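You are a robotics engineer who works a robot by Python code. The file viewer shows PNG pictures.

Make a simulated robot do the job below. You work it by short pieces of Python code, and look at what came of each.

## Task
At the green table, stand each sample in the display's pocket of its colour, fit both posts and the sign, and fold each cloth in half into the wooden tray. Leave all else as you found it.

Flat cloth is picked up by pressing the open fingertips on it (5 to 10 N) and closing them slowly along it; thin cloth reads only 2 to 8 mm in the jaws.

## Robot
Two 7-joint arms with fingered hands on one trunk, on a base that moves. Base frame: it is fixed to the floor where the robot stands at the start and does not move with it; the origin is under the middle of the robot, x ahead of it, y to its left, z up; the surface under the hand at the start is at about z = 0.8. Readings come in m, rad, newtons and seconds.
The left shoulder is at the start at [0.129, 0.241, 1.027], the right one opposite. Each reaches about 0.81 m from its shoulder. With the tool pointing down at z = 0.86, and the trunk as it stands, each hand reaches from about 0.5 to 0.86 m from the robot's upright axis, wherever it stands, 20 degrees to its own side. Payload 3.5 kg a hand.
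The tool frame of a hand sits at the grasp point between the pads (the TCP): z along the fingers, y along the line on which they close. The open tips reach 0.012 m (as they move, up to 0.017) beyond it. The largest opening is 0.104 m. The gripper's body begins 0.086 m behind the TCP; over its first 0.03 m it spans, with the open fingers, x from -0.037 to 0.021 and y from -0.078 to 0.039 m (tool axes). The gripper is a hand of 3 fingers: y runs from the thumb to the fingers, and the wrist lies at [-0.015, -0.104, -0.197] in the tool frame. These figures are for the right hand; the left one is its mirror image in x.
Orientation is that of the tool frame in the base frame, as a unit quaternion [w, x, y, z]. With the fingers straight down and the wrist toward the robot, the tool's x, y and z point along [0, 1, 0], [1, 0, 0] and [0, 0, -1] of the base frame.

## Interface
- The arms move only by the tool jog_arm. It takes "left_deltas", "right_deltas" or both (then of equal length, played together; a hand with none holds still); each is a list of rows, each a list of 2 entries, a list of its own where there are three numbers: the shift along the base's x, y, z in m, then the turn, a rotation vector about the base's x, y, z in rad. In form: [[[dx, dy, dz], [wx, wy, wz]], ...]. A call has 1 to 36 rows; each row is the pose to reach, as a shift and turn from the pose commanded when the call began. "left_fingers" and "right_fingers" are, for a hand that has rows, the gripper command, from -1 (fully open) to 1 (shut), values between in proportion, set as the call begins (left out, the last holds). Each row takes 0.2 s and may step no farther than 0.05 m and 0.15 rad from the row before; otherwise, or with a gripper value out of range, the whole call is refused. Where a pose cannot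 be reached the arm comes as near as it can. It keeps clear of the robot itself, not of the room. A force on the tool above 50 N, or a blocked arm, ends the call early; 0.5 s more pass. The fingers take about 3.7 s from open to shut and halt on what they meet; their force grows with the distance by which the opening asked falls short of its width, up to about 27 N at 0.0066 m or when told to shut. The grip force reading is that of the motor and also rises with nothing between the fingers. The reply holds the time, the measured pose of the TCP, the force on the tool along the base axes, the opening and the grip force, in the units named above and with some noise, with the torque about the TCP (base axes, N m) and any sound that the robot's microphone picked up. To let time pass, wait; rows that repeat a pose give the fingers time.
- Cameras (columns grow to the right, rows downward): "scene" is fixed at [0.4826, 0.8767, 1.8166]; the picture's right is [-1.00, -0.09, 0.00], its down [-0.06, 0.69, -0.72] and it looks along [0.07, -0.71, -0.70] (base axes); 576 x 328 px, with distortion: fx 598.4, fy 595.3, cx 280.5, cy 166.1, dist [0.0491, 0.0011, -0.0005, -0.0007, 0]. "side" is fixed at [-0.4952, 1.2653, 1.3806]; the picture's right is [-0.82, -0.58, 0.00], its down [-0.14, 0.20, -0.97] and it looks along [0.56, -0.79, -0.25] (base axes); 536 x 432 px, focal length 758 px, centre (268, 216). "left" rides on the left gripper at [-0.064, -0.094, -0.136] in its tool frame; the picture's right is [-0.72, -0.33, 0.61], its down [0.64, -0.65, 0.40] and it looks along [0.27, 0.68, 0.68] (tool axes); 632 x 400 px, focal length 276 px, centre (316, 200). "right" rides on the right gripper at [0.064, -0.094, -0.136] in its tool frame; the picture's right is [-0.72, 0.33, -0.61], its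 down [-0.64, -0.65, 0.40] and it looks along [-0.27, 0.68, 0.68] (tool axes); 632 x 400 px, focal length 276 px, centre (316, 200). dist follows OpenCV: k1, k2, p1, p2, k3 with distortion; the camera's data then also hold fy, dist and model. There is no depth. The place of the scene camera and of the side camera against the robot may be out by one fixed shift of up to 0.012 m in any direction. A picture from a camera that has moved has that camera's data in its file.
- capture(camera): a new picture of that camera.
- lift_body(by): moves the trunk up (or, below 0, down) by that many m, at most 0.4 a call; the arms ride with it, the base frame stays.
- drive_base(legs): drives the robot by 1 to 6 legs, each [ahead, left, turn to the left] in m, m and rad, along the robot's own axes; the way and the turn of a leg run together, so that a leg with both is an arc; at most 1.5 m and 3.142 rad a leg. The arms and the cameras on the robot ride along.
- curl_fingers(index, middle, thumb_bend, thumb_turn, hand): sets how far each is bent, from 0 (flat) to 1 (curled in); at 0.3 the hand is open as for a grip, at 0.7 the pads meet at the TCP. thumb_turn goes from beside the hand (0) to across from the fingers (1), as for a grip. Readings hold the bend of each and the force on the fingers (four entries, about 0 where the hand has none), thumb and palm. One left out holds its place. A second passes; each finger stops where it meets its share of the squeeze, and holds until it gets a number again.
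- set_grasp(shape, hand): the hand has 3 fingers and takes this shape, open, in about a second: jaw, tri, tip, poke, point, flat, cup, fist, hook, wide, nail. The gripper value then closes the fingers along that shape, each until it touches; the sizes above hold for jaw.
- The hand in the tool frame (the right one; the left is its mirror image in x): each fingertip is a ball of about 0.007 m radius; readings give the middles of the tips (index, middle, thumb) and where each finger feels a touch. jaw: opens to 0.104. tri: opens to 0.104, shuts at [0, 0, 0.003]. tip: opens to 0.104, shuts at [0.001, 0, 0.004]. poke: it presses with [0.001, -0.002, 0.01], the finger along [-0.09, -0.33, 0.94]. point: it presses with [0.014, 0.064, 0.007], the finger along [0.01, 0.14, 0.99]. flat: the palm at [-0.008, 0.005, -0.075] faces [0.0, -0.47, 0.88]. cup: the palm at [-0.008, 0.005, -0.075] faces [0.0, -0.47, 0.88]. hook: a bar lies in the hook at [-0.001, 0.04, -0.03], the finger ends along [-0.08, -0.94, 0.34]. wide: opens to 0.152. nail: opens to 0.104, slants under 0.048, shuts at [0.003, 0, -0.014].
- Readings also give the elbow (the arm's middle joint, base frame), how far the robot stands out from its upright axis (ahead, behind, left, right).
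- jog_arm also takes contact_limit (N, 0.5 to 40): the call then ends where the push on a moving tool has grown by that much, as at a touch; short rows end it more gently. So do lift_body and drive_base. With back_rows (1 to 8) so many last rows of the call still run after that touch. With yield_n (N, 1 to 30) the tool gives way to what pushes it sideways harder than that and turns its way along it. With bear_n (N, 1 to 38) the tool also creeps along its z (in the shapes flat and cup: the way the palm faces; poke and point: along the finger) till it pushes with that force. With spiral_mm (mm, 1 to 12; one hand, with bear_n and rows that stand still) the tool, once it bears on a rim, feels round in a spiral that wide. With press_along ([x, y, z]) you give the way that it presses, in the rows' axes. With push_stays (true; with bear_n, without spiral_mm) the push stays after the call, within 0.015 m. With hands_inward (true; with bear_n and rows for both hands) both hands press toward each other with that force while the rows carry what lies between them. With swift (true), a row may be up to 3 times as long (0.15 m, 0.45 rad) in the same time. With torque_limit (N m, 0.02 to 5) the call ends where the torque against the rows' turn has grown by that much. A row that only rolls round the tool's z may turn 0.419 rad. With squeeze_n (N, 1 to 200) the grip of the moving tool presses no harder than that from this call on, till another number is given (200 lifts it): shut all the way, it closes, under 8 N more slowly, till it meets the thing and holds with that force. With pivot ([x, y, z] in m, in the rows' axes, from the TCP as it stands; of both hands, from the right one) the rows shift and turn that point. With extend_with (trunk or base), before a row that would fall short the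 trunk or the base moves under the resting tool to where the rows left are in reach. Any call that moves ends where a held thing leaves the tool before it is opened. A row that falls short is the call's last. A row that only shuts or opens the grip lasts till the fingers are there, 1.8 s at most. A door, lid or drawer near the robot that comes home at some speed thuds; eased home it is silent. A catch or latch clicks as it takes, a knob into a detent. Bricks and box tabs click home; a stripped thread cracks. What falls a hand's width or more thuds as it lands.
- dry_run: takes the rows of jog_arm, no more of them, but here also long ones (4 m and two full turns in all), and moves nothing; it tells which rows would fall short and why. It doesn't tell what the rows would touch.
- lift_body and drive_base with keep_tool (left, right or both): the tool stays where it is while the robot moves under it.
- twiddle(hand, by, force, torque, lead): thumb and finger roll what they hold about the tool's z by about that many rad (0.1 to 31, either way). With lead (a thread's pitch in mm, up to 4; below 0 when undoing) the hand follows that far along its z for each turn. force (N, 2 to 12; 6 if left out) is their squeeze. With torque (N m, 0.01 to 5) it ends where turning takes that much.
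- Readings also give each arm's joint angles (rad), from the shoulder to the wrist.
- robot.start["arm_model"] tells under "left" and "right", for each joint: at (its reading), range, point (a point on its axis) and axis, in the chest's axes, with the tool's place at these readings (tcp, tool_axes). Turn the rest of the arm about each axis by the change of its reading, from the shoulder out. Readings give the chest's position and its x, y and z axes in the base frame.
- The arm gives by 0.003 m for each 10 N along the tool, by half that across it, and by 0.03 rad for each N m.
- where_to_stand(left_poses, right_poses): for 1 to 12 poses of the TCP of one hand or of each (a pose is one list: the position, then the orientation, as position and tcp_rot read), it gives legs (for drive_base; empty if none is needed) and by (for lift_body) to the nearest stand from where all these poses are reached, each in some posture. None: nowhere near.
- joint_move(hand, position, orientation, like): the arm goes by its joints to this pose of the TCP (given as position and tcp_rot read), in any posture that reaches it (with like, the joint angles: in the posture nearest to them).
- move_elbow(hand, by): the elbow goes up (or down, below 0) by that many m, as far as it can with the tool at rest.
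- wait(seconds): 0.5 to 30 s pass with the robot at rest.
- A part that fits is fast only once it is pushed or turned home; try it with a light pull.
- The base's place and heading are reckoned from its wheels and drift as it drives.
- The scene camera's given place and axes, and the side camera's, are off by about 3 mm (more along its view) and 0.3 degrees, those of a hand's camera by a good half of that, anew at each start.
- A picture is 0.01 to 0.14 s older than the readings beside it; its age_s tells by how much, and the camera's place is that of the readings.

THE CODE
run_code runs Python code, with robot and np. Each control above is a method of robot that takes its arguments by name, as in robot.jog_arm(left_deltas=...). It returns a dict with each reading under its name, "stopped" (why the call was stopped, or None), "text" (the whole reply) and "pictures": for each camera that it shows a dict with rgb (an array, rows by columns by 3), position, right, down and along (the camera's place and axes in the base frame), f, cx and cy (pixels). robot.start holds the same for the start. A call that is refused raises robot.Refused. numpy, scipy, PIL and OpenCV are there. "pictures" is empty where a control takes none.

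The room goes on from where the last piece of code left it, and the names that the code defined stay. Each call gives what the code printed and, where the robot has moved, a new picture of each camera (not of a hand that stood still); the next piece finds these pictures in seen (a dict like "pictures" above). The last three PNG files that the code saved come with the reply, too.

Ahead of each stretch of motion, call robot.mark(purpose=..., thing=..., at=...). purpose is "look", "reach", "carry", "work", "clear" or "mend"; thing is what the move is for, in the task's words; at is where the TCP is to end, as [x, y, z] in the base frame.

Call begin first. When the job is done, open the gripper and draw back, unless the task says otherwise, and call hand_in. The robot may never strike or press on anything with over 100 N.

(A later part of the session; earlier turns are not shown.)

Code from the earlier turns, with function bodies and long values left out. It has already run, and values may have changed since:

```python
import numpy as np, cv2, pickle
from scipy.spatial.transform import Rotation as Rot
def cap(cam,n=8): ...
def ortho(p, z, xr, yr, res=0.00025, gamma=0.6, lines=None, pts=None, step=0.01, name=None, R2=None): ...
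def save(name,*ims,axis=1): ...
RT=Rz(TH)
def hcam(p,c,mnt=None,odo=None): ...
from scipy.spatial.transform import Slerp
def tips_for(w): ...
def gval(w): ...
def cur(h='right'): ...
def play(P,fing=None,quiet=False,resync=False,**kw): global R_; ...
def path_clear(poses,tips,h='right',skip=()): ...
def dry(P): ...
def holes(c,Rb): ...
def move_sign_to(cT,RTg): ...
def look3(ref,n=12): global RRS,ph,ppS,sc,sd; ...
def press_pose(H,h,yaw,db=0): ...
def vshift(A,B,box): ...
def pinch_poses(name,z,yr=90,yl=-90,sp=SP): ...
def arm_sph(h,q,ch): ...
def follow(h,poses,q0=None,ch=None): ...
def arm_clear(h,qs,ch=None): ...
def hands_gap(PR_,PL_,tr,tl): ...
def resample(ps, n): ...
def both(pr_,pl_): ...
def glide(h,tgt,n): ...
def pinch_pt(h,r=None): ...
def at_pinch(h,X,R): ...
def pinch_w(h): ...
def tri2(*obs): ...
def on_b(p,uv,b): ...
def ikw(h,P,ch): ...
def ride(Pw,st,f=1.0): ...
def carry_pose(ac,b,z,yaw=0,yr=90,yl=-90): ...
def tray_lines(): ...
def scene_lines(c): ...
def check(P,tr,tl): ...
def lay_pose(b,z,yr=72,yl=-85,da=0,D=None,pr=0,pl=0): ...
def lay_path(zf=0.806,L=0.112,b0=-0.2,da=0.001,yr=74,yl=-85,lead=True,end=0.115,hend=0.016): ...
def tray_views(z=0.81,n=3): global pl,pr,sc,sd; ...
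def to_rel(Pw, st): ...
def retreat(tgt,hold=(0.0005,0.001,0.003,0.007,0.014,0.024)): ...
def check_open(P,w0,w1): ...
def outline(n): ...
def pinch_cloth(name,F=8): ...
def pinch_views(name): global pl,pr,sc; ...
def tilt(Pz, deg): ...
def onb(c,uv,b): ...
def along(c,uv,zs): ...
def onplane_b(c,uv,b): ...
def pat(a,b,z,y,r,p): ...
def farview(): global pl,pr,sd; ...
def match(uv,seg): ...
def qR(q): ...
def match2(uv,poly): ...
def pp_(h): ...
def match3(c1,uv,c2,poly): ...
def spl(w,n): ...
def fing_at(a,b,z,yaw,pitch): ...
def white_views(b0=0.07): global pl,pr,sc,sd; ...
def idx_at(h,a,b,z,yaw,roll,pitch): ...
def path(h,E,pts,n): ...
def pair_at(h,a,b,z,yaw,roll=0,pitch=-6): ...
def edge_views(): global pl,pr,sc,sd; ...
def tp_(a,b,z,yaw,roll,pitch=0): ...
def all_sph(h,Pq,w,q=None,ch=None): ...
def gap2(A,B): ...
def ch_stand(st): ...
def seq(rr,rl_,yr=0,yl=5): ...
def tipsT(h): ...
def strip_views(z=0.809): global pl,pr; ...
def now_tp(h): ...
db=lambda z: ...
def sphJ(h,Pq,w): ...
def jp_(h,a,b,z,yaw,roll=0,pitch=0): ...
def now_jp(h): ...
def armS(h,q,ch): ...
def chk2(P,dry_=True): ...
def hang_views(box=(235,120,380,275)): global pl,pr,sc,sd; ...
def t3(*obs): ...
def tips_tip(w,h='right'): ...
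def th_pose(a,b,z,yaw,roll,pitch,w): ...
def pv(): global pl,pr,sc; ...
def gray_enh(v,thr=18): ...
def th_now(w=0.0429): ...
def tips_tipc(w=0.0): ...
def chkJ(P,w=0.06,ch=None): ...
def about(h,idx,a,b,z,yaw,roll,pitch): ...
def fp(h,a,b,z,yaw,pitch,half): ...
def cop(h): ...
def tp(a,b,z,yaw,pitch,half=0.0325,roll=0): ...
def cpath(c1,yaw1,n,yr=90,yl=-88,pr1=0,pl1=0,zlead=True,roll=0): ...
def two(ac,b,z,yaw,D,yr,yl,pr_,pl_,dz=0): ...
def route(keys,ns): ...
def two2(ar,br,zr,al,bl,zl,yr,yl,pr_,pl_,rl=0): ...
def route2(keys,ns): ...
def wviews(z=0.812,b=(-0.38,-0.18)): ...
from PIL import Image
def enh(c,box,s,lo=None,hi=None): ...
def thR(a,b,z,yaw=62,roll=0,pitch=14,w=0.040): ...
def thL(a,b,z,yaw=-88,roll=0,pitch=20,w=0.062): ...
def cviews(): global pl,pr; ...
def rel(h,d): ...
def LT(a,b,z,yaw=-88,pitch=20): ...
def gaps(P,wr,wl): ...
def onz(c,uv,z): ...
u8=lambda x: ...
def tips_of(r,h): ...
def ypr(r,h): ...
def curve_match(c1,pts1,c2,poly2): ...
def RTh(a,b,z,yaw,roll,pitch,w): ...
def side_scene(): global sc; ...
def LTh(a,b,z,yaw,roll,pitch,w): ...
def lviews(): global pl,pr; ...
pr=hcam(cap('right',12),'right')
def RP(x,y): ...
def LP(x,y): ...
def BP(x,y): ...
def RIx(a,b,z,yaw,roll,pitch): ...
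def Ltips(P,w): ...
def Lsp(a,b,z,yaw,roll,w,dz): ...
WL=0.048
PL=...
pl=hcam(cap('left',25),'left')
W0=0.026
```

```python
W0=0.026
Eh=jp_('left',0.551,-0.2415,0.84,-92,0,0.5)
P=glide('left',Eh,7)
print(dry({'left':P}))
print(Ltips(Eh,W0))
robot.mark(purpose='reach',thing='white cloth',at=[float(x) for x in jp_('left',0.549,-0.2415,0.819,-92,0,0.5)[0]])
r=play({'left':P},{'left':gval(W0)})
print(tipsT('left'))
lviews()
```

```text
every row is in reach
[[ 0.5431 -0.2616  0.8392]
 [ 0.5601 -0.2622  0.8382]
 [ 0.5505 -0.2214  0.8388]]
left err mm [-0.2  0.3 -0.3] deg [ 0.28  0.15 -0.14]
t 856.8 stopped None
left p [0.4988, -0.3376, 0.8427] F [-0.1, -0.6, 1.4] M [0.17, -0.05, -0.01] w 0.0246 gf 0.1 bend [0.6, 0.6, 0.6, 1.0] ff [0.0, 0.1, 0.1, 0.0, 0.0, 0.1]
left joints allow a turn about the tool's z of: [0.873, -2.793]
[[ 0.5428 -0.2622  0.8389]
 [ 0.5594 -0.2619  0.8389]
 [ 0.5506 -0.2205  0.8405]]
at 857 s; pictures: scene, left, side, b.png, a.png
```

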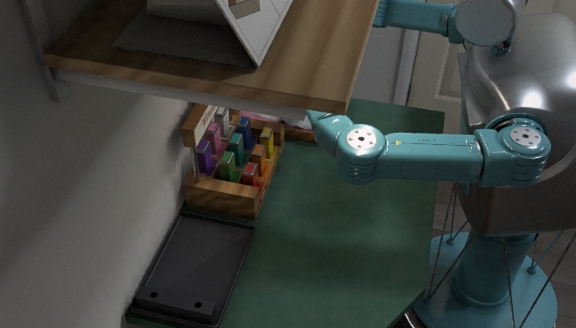

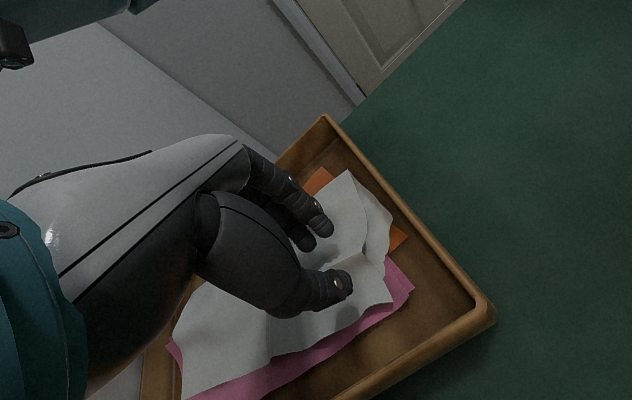

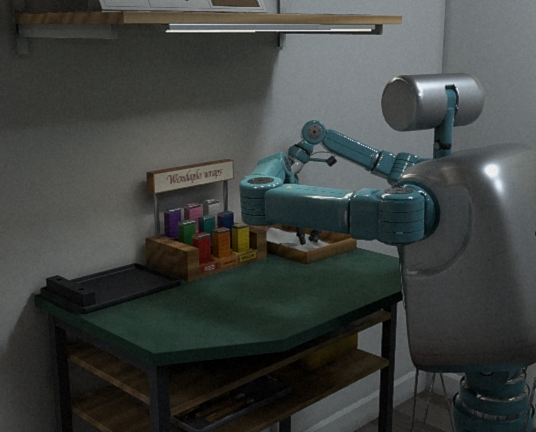

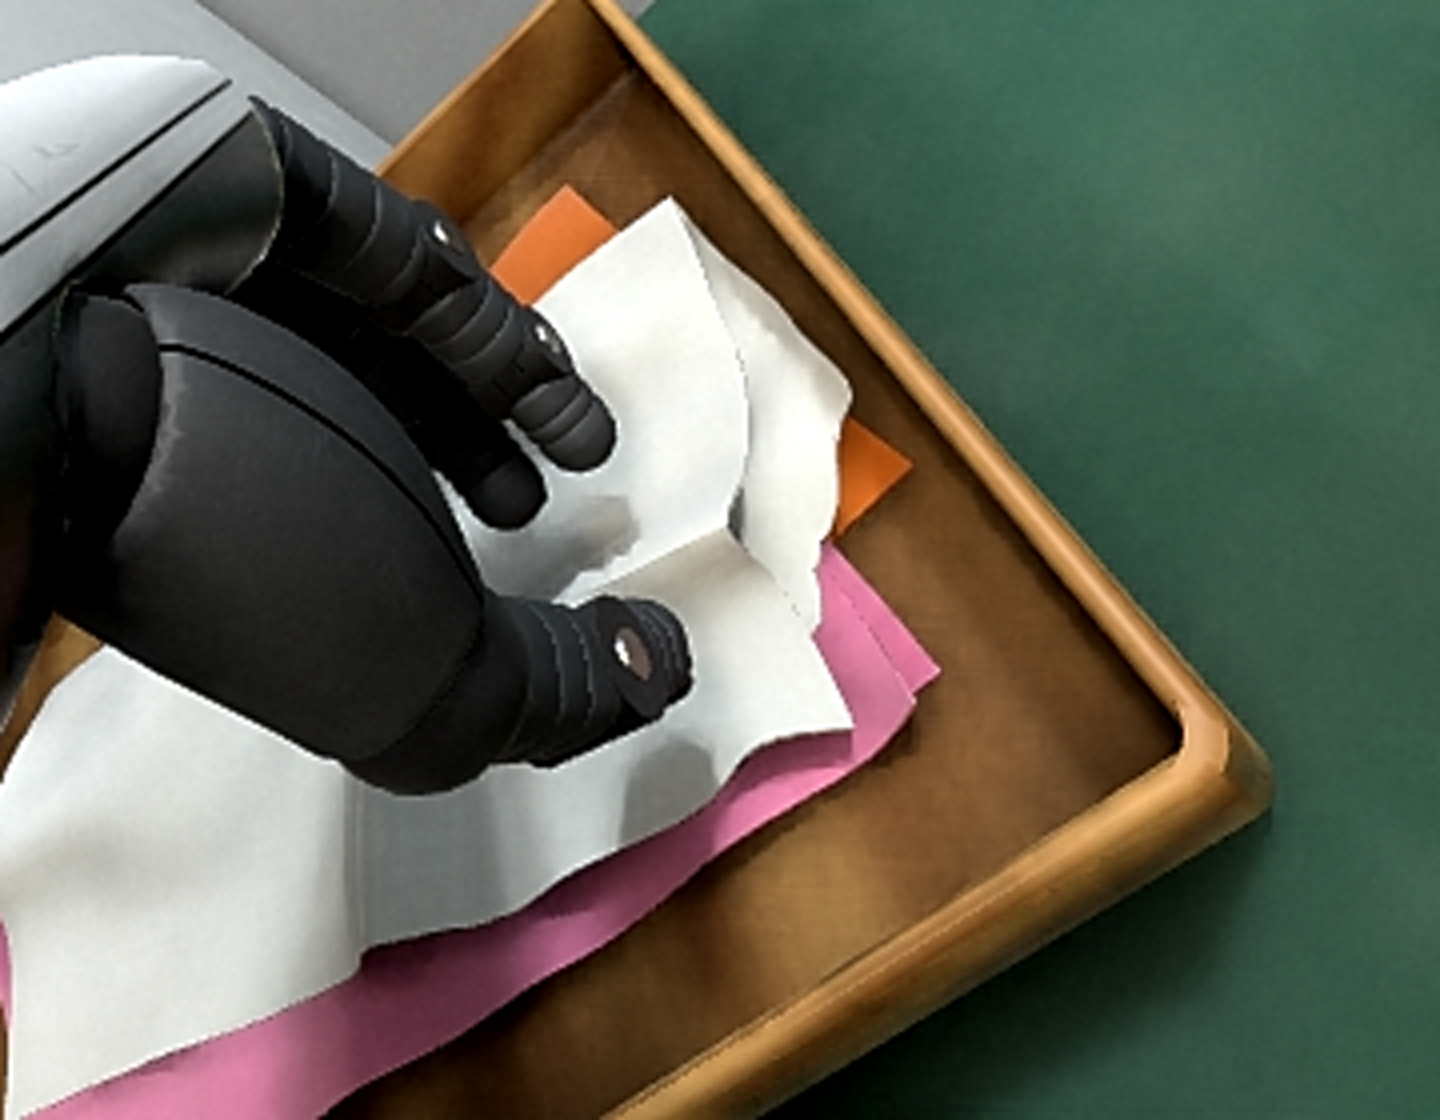

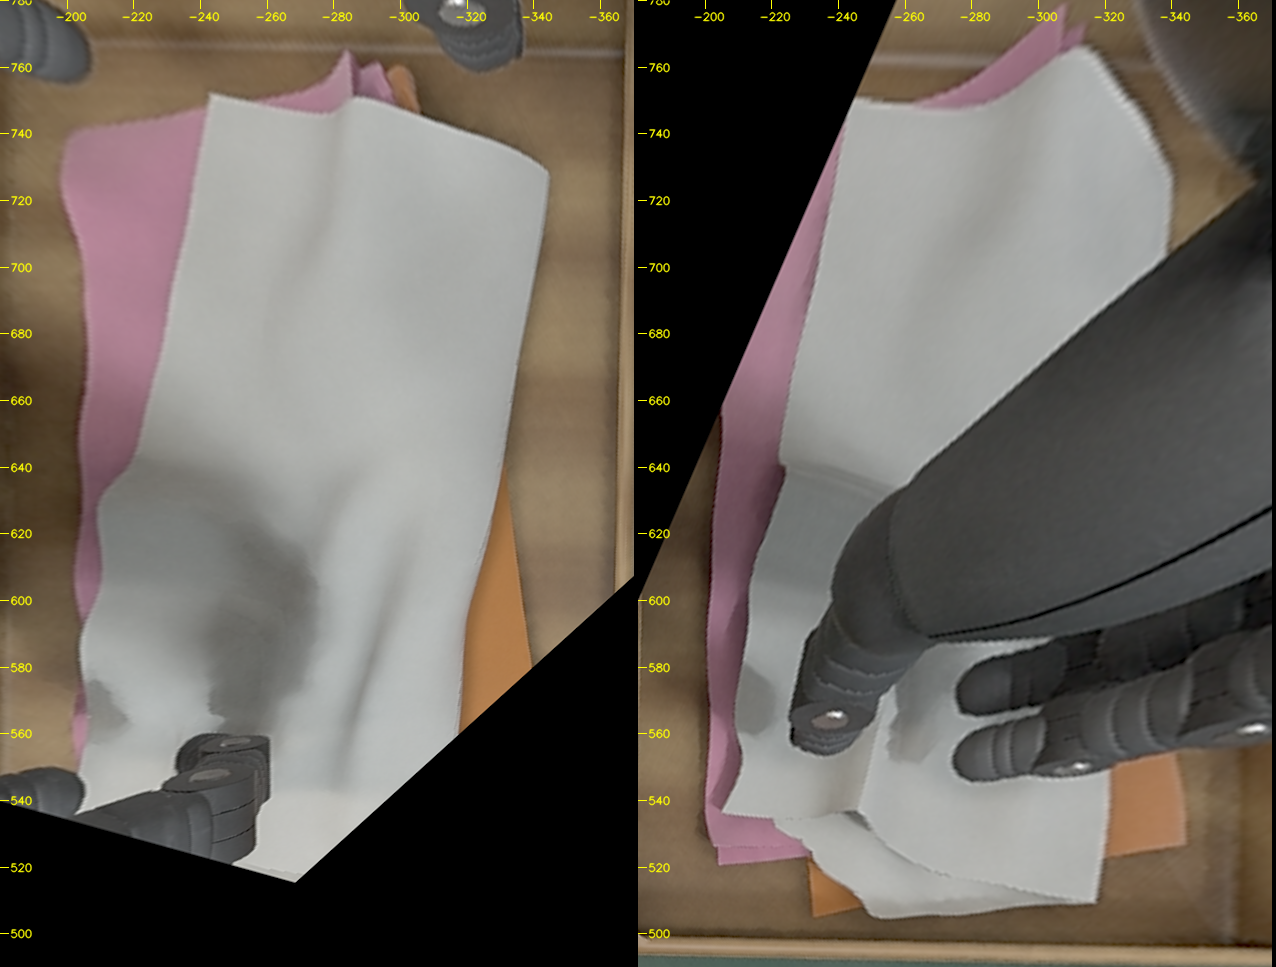

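```python
Ep=jp_('left',0.549,-0.2415,0.8185,-92,0,0.5)
robot.mark(purpose='reach',thing='white cloth',at=[float(x) for x in Ep[0]])
r=play({'left':glide('left',Ep,4)},contact_limit=3)
print(tipsT('left'))
if not r['stopped']:
    r=play({'left':[Ep]},{'left':1})
    print(tipsT('left'))
lviews()
```

```text
left err mm [-0.1  0.5 -0.7] deg [ 0.29  0.15 -0.13]
t 858.3 stopped None
left p [0.497, -0.337, 0.8208] F [-0.4, -0.1, 0.8] M [0.04, -0.04, 0.03] w 0.0246 gf 0.0 bend [0.6, 0.6, 0.6, 1.0] ff [0.1, 0.0, 0.0, 0.0, 0.1, 0.0]
left joints allow a turn about the tool's z of: [0.873, -2.967]
[[ 0.541  -0.2619  0.817 ]
 [ 0.5576 -0.2616  0.817 ]
 [ 0.5487 -0.2202  0.8186]]
left err mm [-0.4  0.4 -0. ] deg [ 0.29  0.15 -0.13]
t 860.4 stopped None
left p [0.4967, -0.3371, 0.8215] F [-1.2, 0.0, 2.8] M [0.07, -0.05, 0.04] w 0.0 gf 19.7 bend [0.7, 0.71, 0.7, 1.0] ff [0.1, 0.1, 0.1, 0.0, 0.0, 0.0]
left joints allow a turn about the tool's z of: [0.873, -2.967]
[[ 0.5413 -0.2433  0.818 ]
 [ 0.5588 -0.243   0.8166]
 [ 0.5494 -0.2328  0.8177]]
at 861 s; pictures: scene, left, side, b.png, a.png
```

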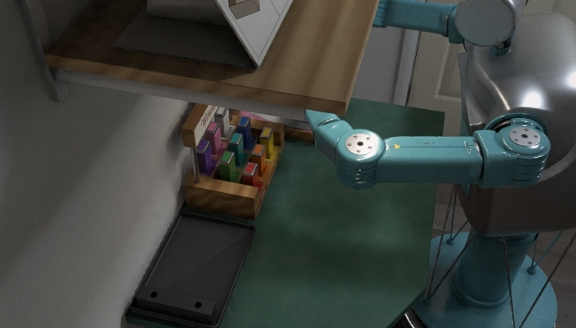

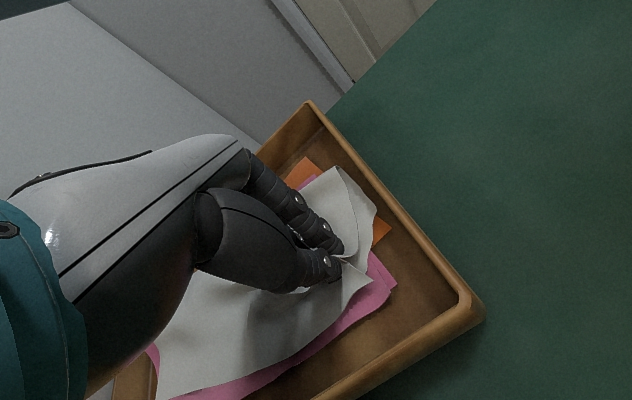

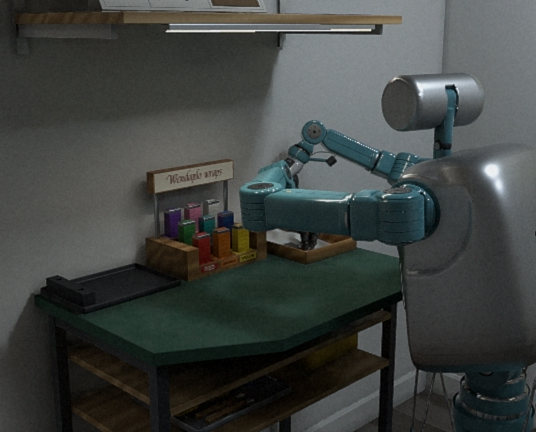

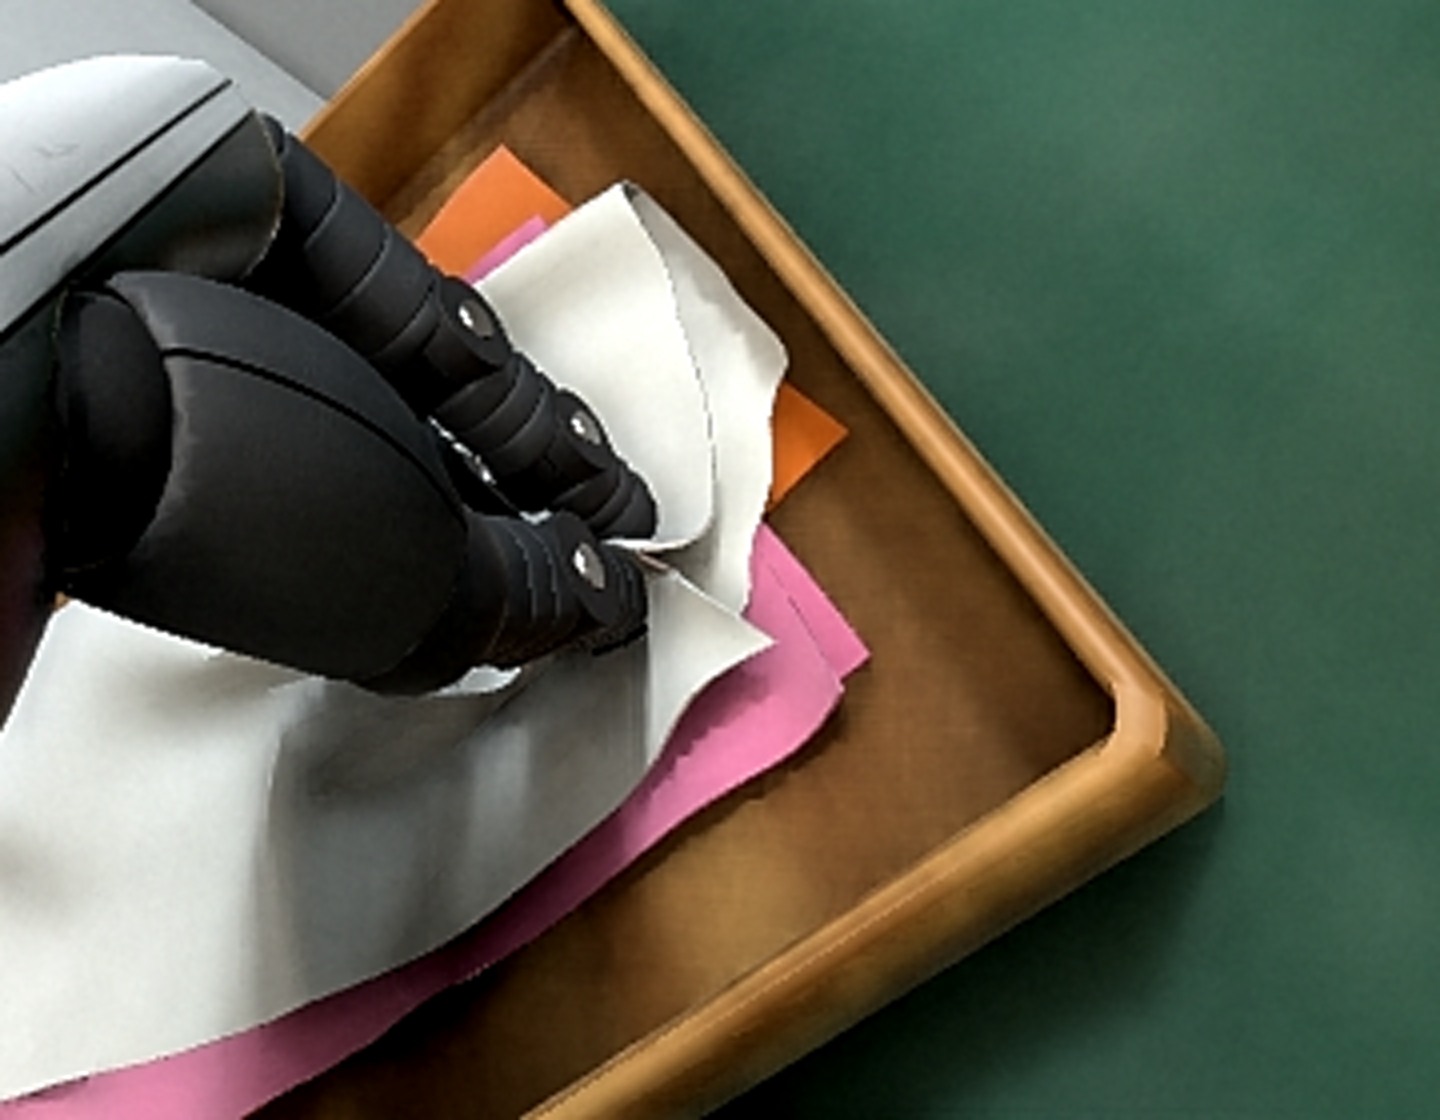

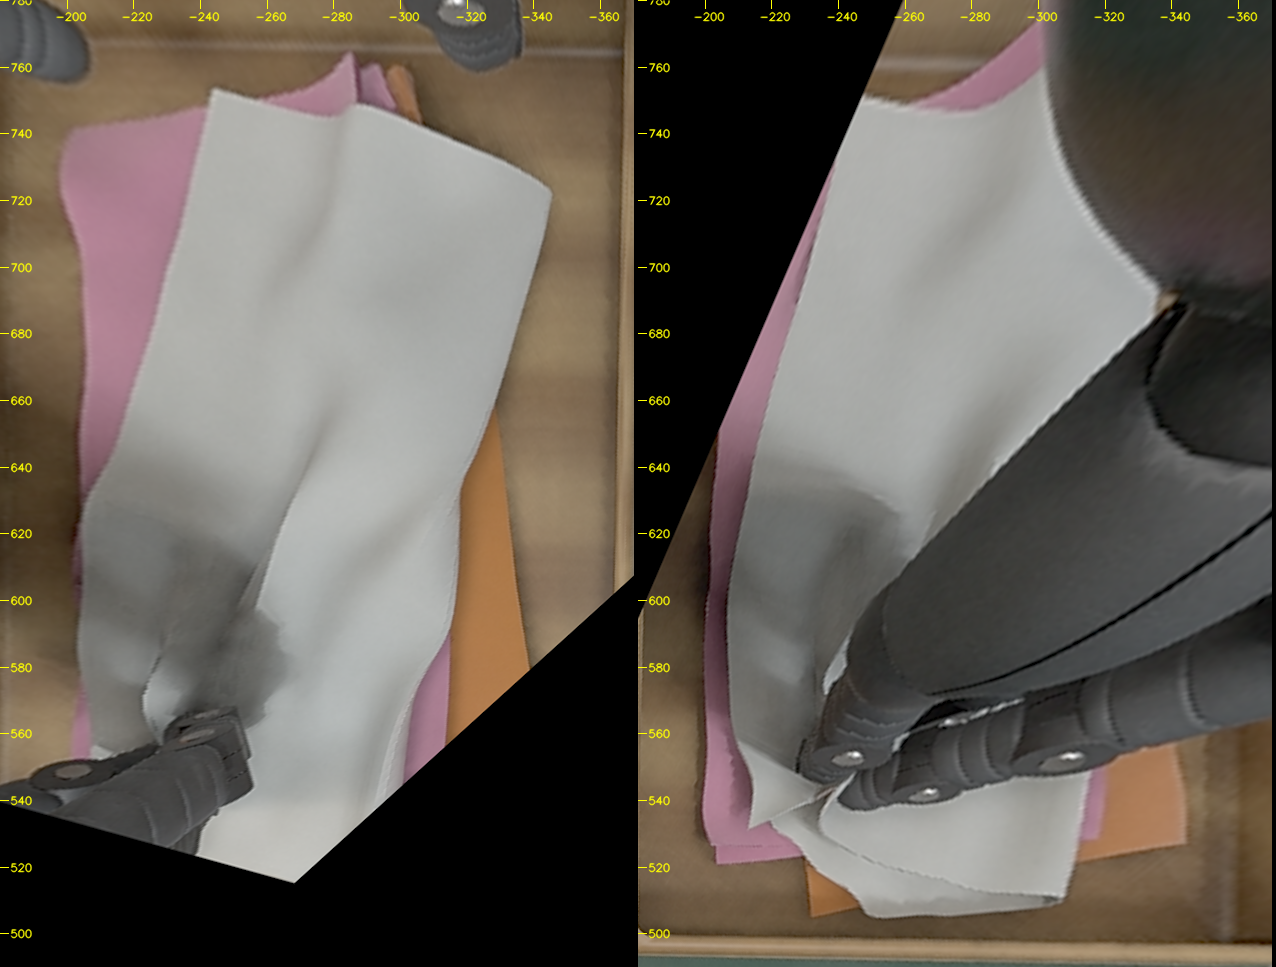

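```python
E1=jp_('left',0.546,-0.248,0.8235,-92,0,0.5)
E2=jp_('left',0.543,-0.256,0.8245,-92,0,0.5)
E3=jp_('left',0.541,-0.263,0.8225,-92,0,0.5)
P=[jp_('left',0.548,-0.243,0.822,-92,0,0.5),E1,E2,E3]
print(dry({'left':P}))
print(path_clear(P,np.array(tips_for(0.0))*[-1,1,1],'left',skip=('table',)))
robot.mark(purpose='work',thing='white cloth',at=[float(x) for x in E3[0]])
r=play({'left':P})
print(tipsT('left'))
lviews()
```

```text
every row is in reach
((23.8, 'trayF', 'index1'), 3)
left err mm [-0.6  0.1 -0.9] deg [ 0.29  0.15 -0.13]
t 861.9 stopped None
left p [0.4849, -0.3572, 0.8246] F [-0.2, -0.4, 0.7] M [0.11, -0.02, -0.01] w 0.0 gf 19.7 bend [0.71, 0.71, 0.7, 1.0] ff [0.0, 0.0, 0.1, 0.0, 0.1, 0.1]
left joints allow a turn about the tool's z of: [0.873, -2.618]
[[ 0.5335 -0.2638  0.8205]
 [ 0.5507 -0.2645  0.8192]
 [ 0.5422 -0.2555  0.8205]]
at 862 s; pictures: scene, left, side, b.png, a.png
```

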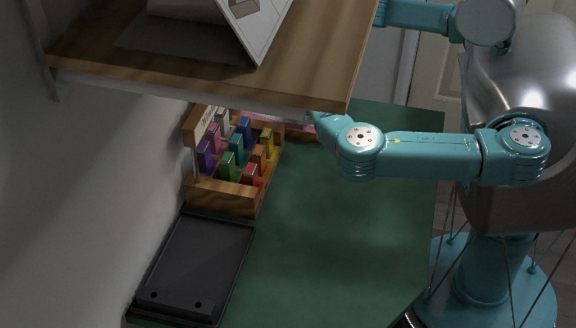

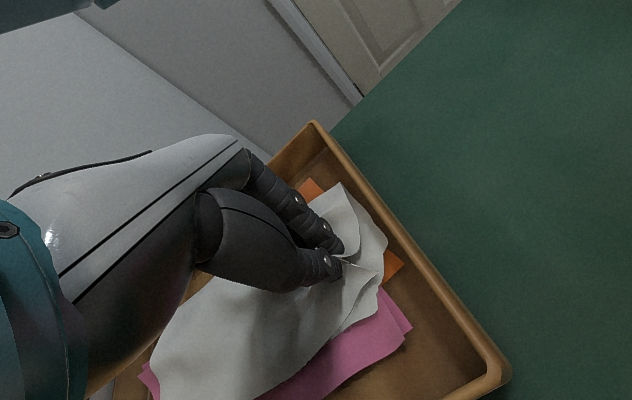

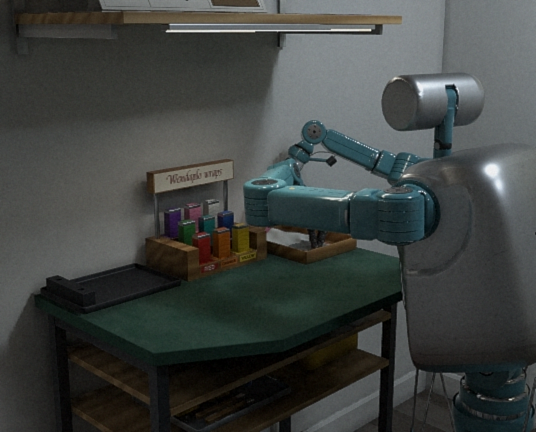

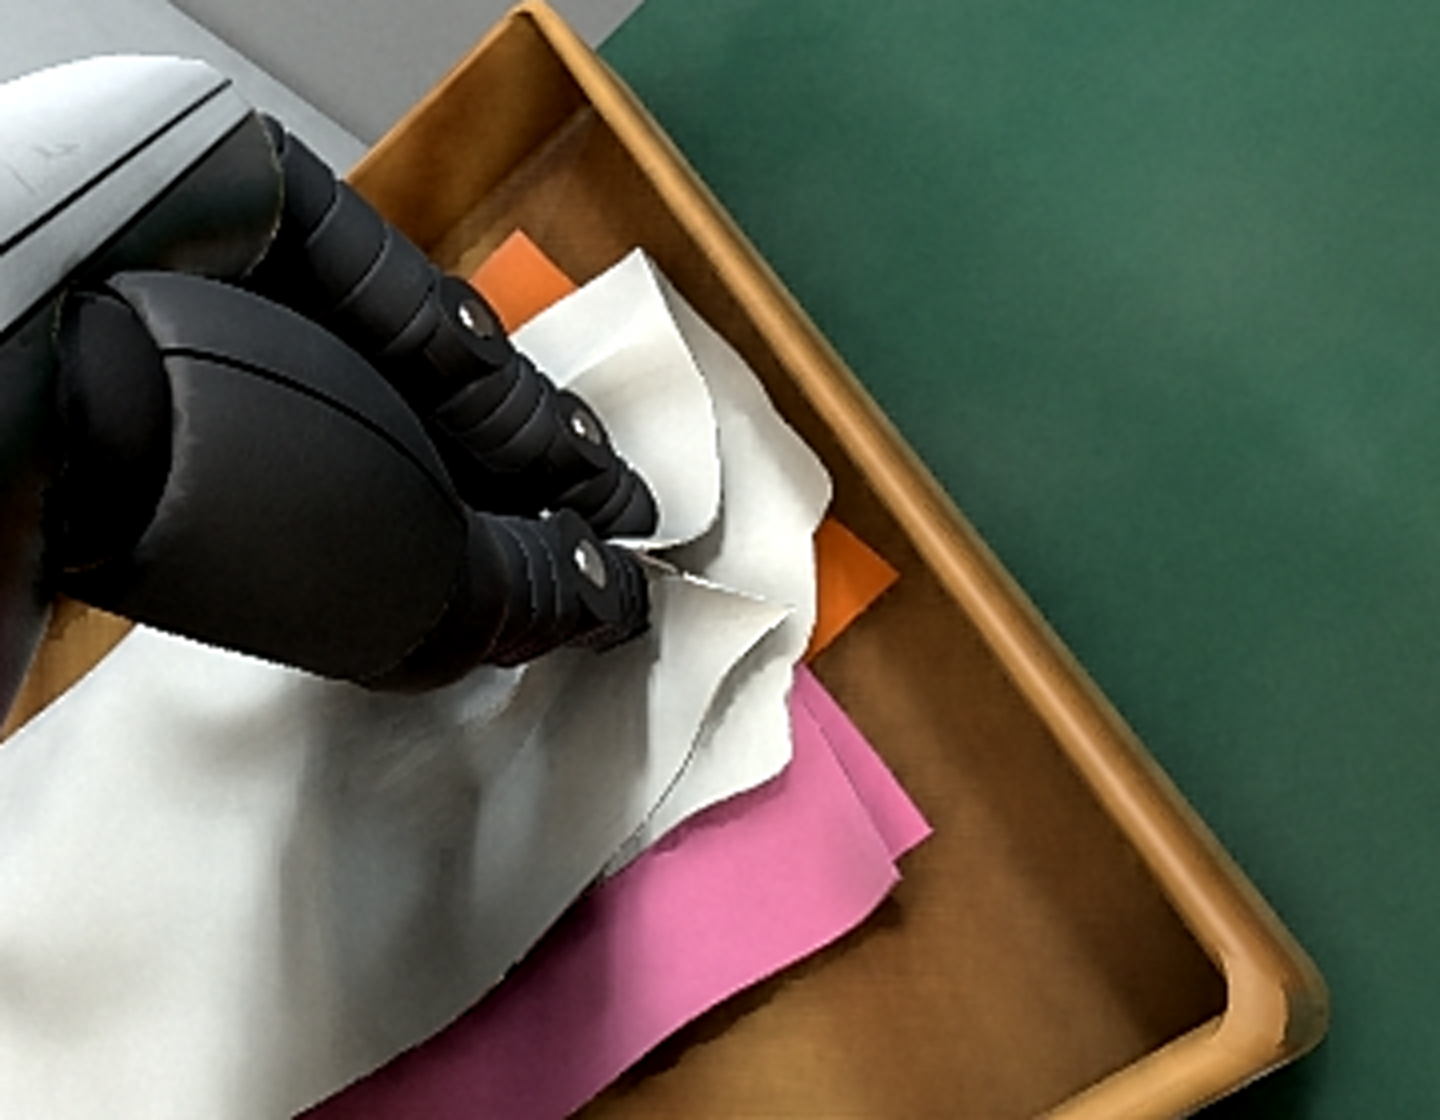

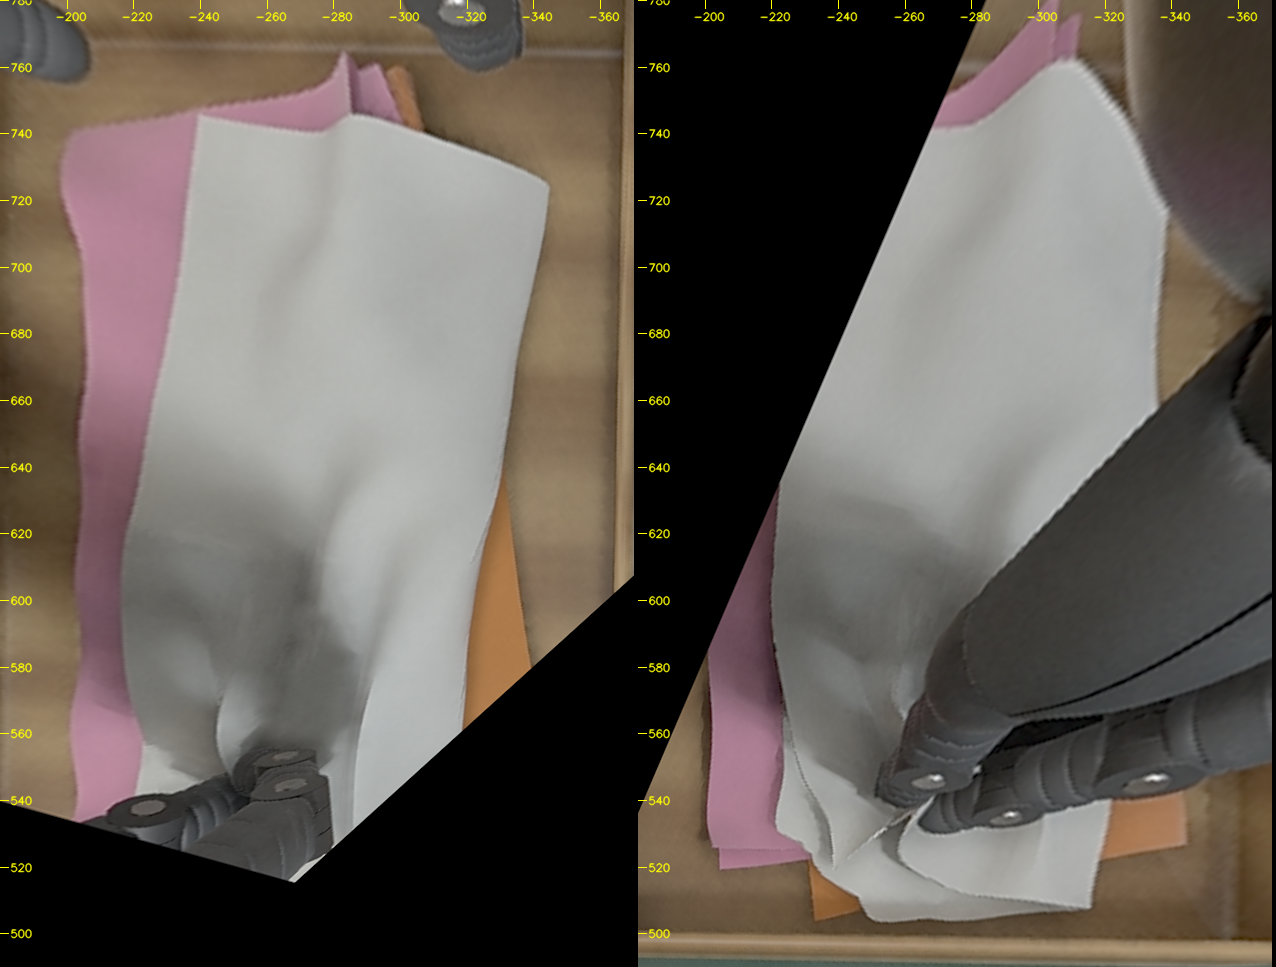

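```python
P=[jp_('left',0.541,-0.263,z,-92,0,0.5) for z in (0.8228,0.8235,0.8245,0.826,0.829,0.835,0.843,0.849)]
print(dry({'left':P}))
robot.mark(purpose='clear',thing='white cloth',at=[float(x) for x in P[-1][0]])
r=play({'left':P},{'left':gval(0.03)})
print(tipsT('left'))
lviews()
```

```text
every row is in reach
left err mm [ 0.   0.6 -0.7] deg [ 0.29  0.15 -0.13]
t 864.5 stopped None
left p [0.4855, -0.3567, 0.8513] F [-0.2, -0.5, 0.4] M [0.07, -0.01, -0.03] w 0.0297 gf 0.1 bend [0.59, 0.58, 0.59, 1.0] ff [0.0, 0.0, 0.0, 0.0, 0.1, 0.0]
left joints allow a turn about the tool's z of: [0.873, -2.618]
[[ 0.5325 -0.2843  0.8479]
 [ 0.5506 -0.2853  0.8476]
 [ 0.5406 -0.2397  0.8486]]
at 864 s; pictures: scene, left, side, b.png, a.png
```

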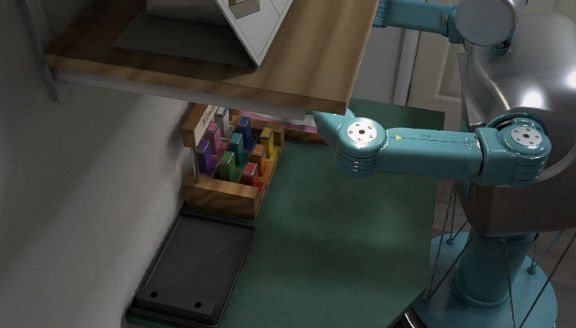

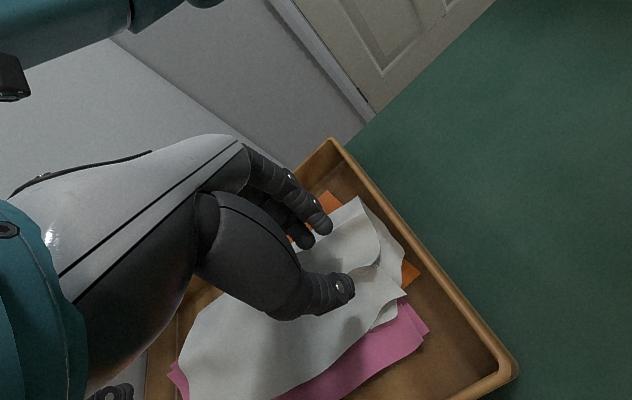

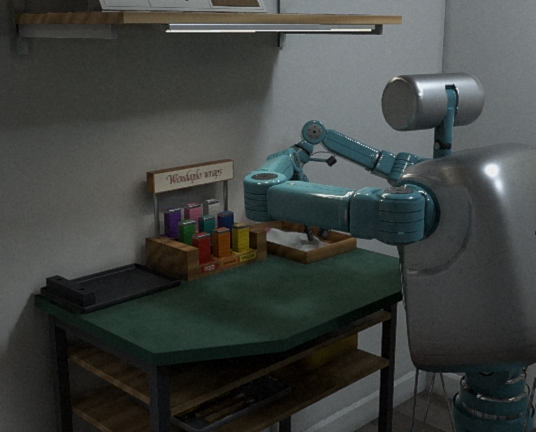

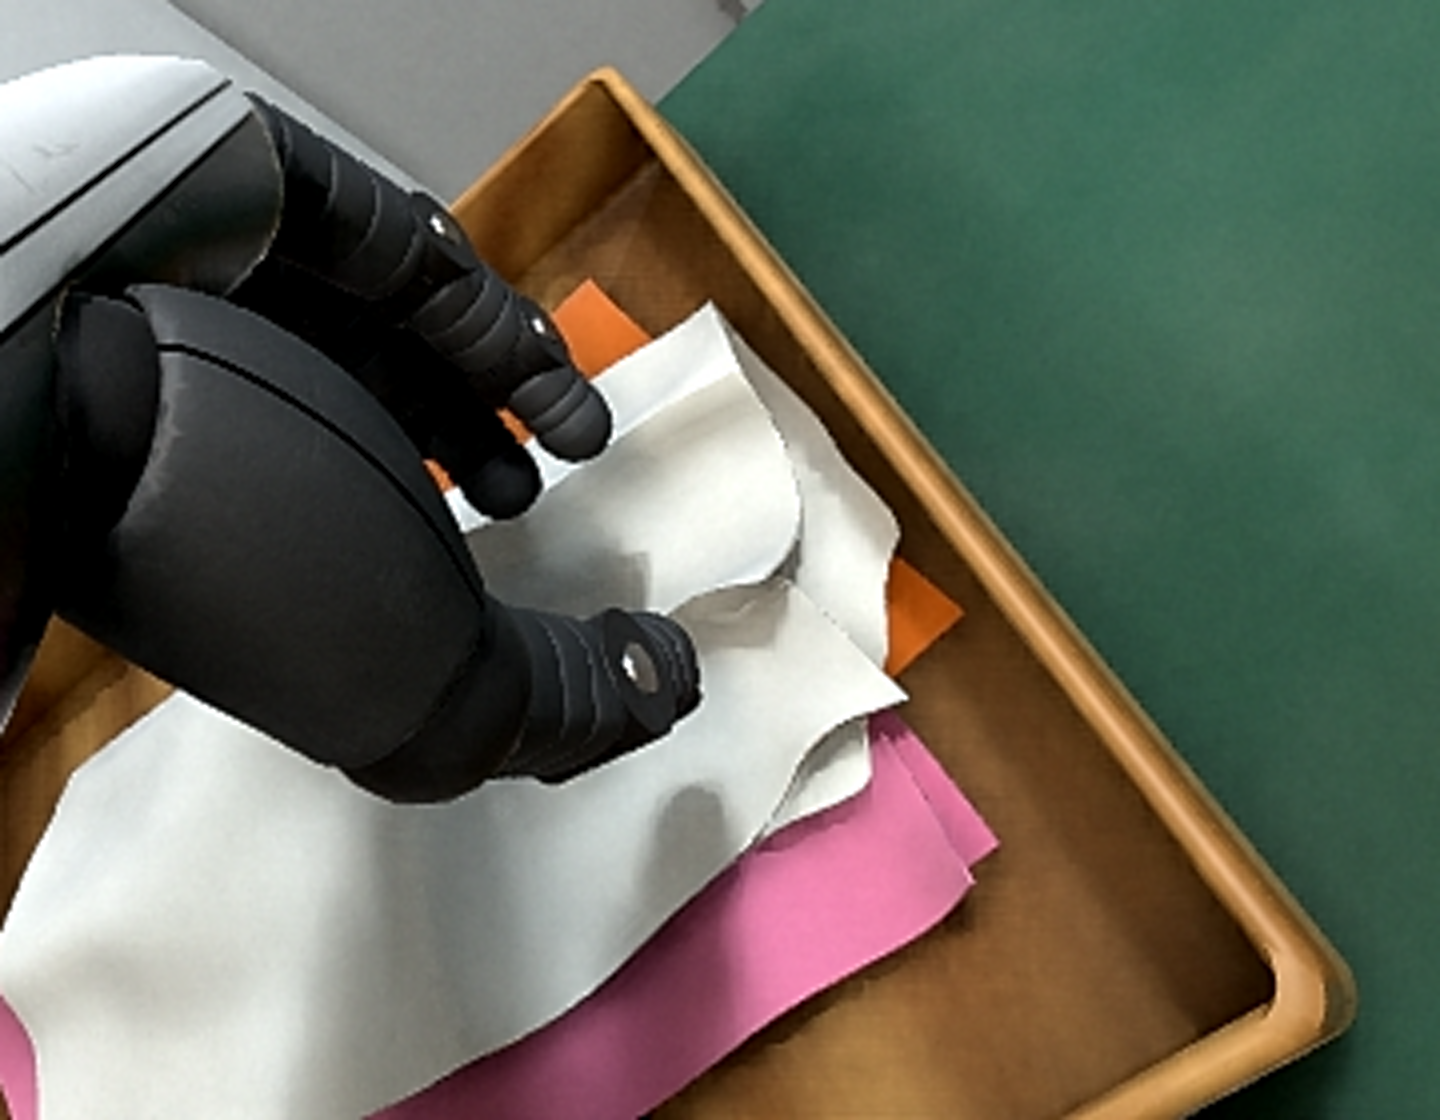

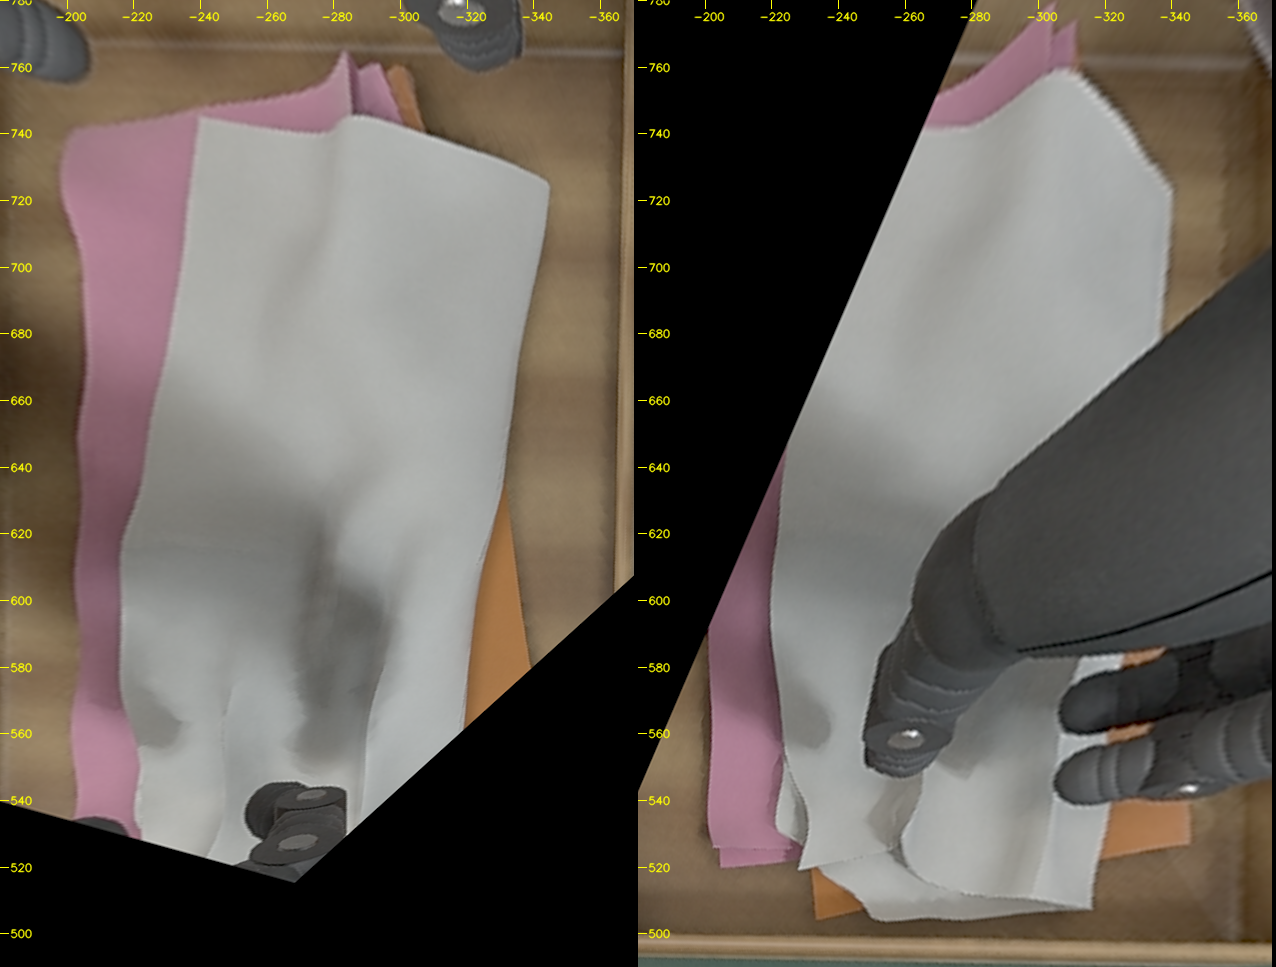

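```python
print([ (np.array(c['position'])@RT).round(3) for c in (pl,pr)])
ims=[]
for z in (0.818,0.824,0.830):
    ims.append([ortho(c,z,(0.50,0.62),(-0.335,-0.205),res=0.00025,R2=RT,step=0.01,gamma=1.6) for c in(pr,pl)])
save('a.png',*[i[0] for i in ims]); save('b.png',*[i[1] for i in ims])
```

```text
[array([ 0.48 , -0.165,  0.987]), array([ 0.612, -0.381,  1.011])]
at 864 s; pictures: a.png, b.png
```

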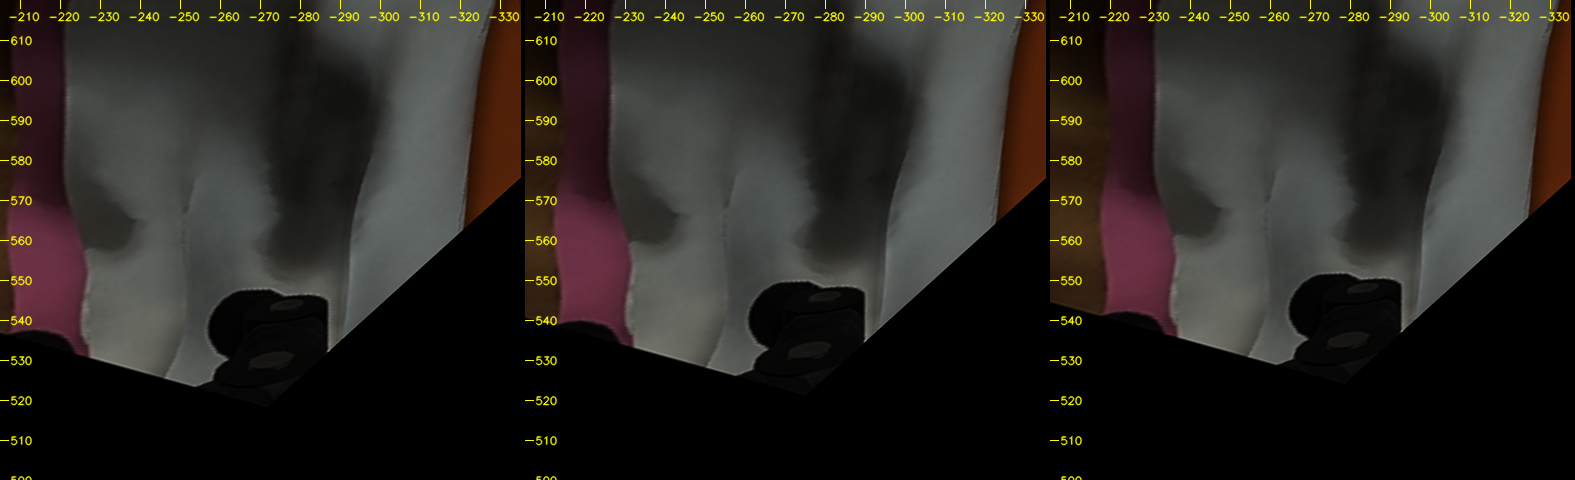

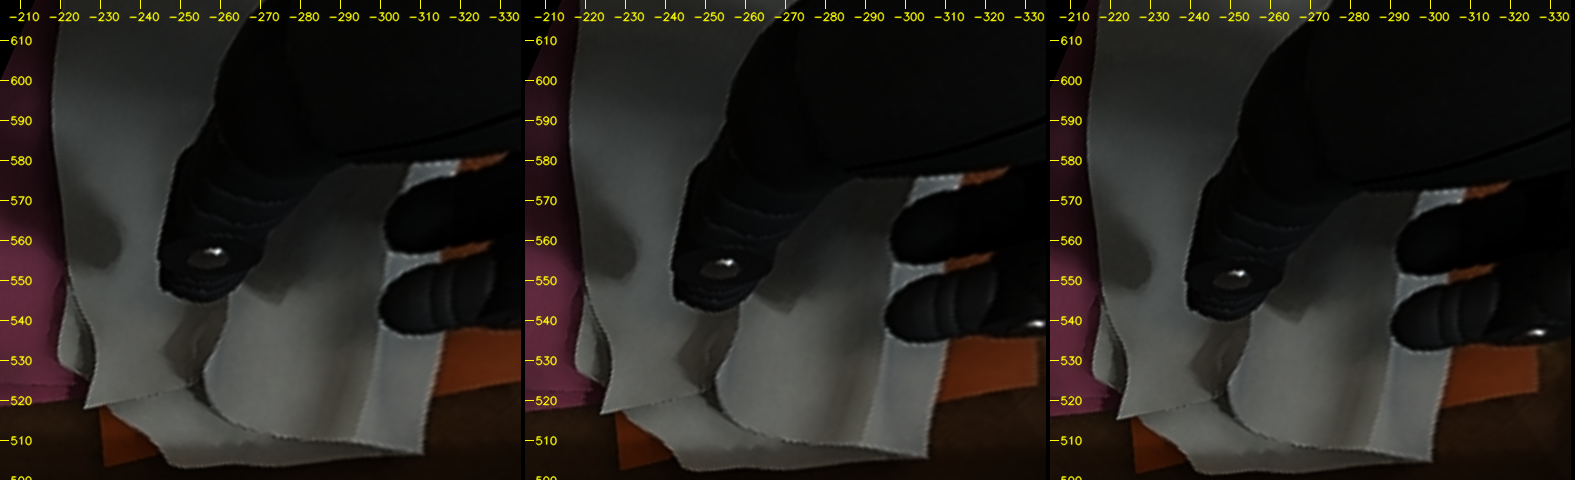

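```python
def arc(h,E,n,up=0.06):
    p0,R0=cur(h); u=np.linspace(0,1,n+1)[1:]; u=u*u*(3-2*u); Sl=Slerp([0,1],Rot.from_matrix([R0,E[1]]))
    c=p0+np.array([0,0,E[0][2]-p0[2]])*0.9
    return [((1-x)**2*p0+2*x*(1-x)*c+x*x*E[0],Sl(x*x).as_matrix()) for x in u]
EL=jp_('left',0.45,-0.13,0.98,-60,0,0)
ER=jp_('right',0.52,-0.44,0.99,55,0,0)
PL=arc('left',EL,16); PR=arc('right',ER,16)
print(dry({'left':PL,'right':PR}))
for h,P,s in (('left',PL,[-1,1,1]),('right',PR,[1,1,1])):
    print(h,path_clear(P,np.array(tips_for(0.104))*s,h,skip=('table',)), arm_clear(h,follow(h,P)))
print(gaps({'left':PL,'right':PR},0.104,0.104))
```

```text
every row is in reach
left ((24.7, 'trayL', 'thumb2'), 0) (99, 'blockR', 0)
right ((39.7, 'wall', 'middle2'), 0) (41, 'wall', 0)
([95, 96, 97, 100, 102, 100, 97, 96, 95, 97, 109, 130, 153, 175, 192, 198], (41, 'wall', 0), (99, 'blockR', 0))
at 864 s; pictures: scene, side
```

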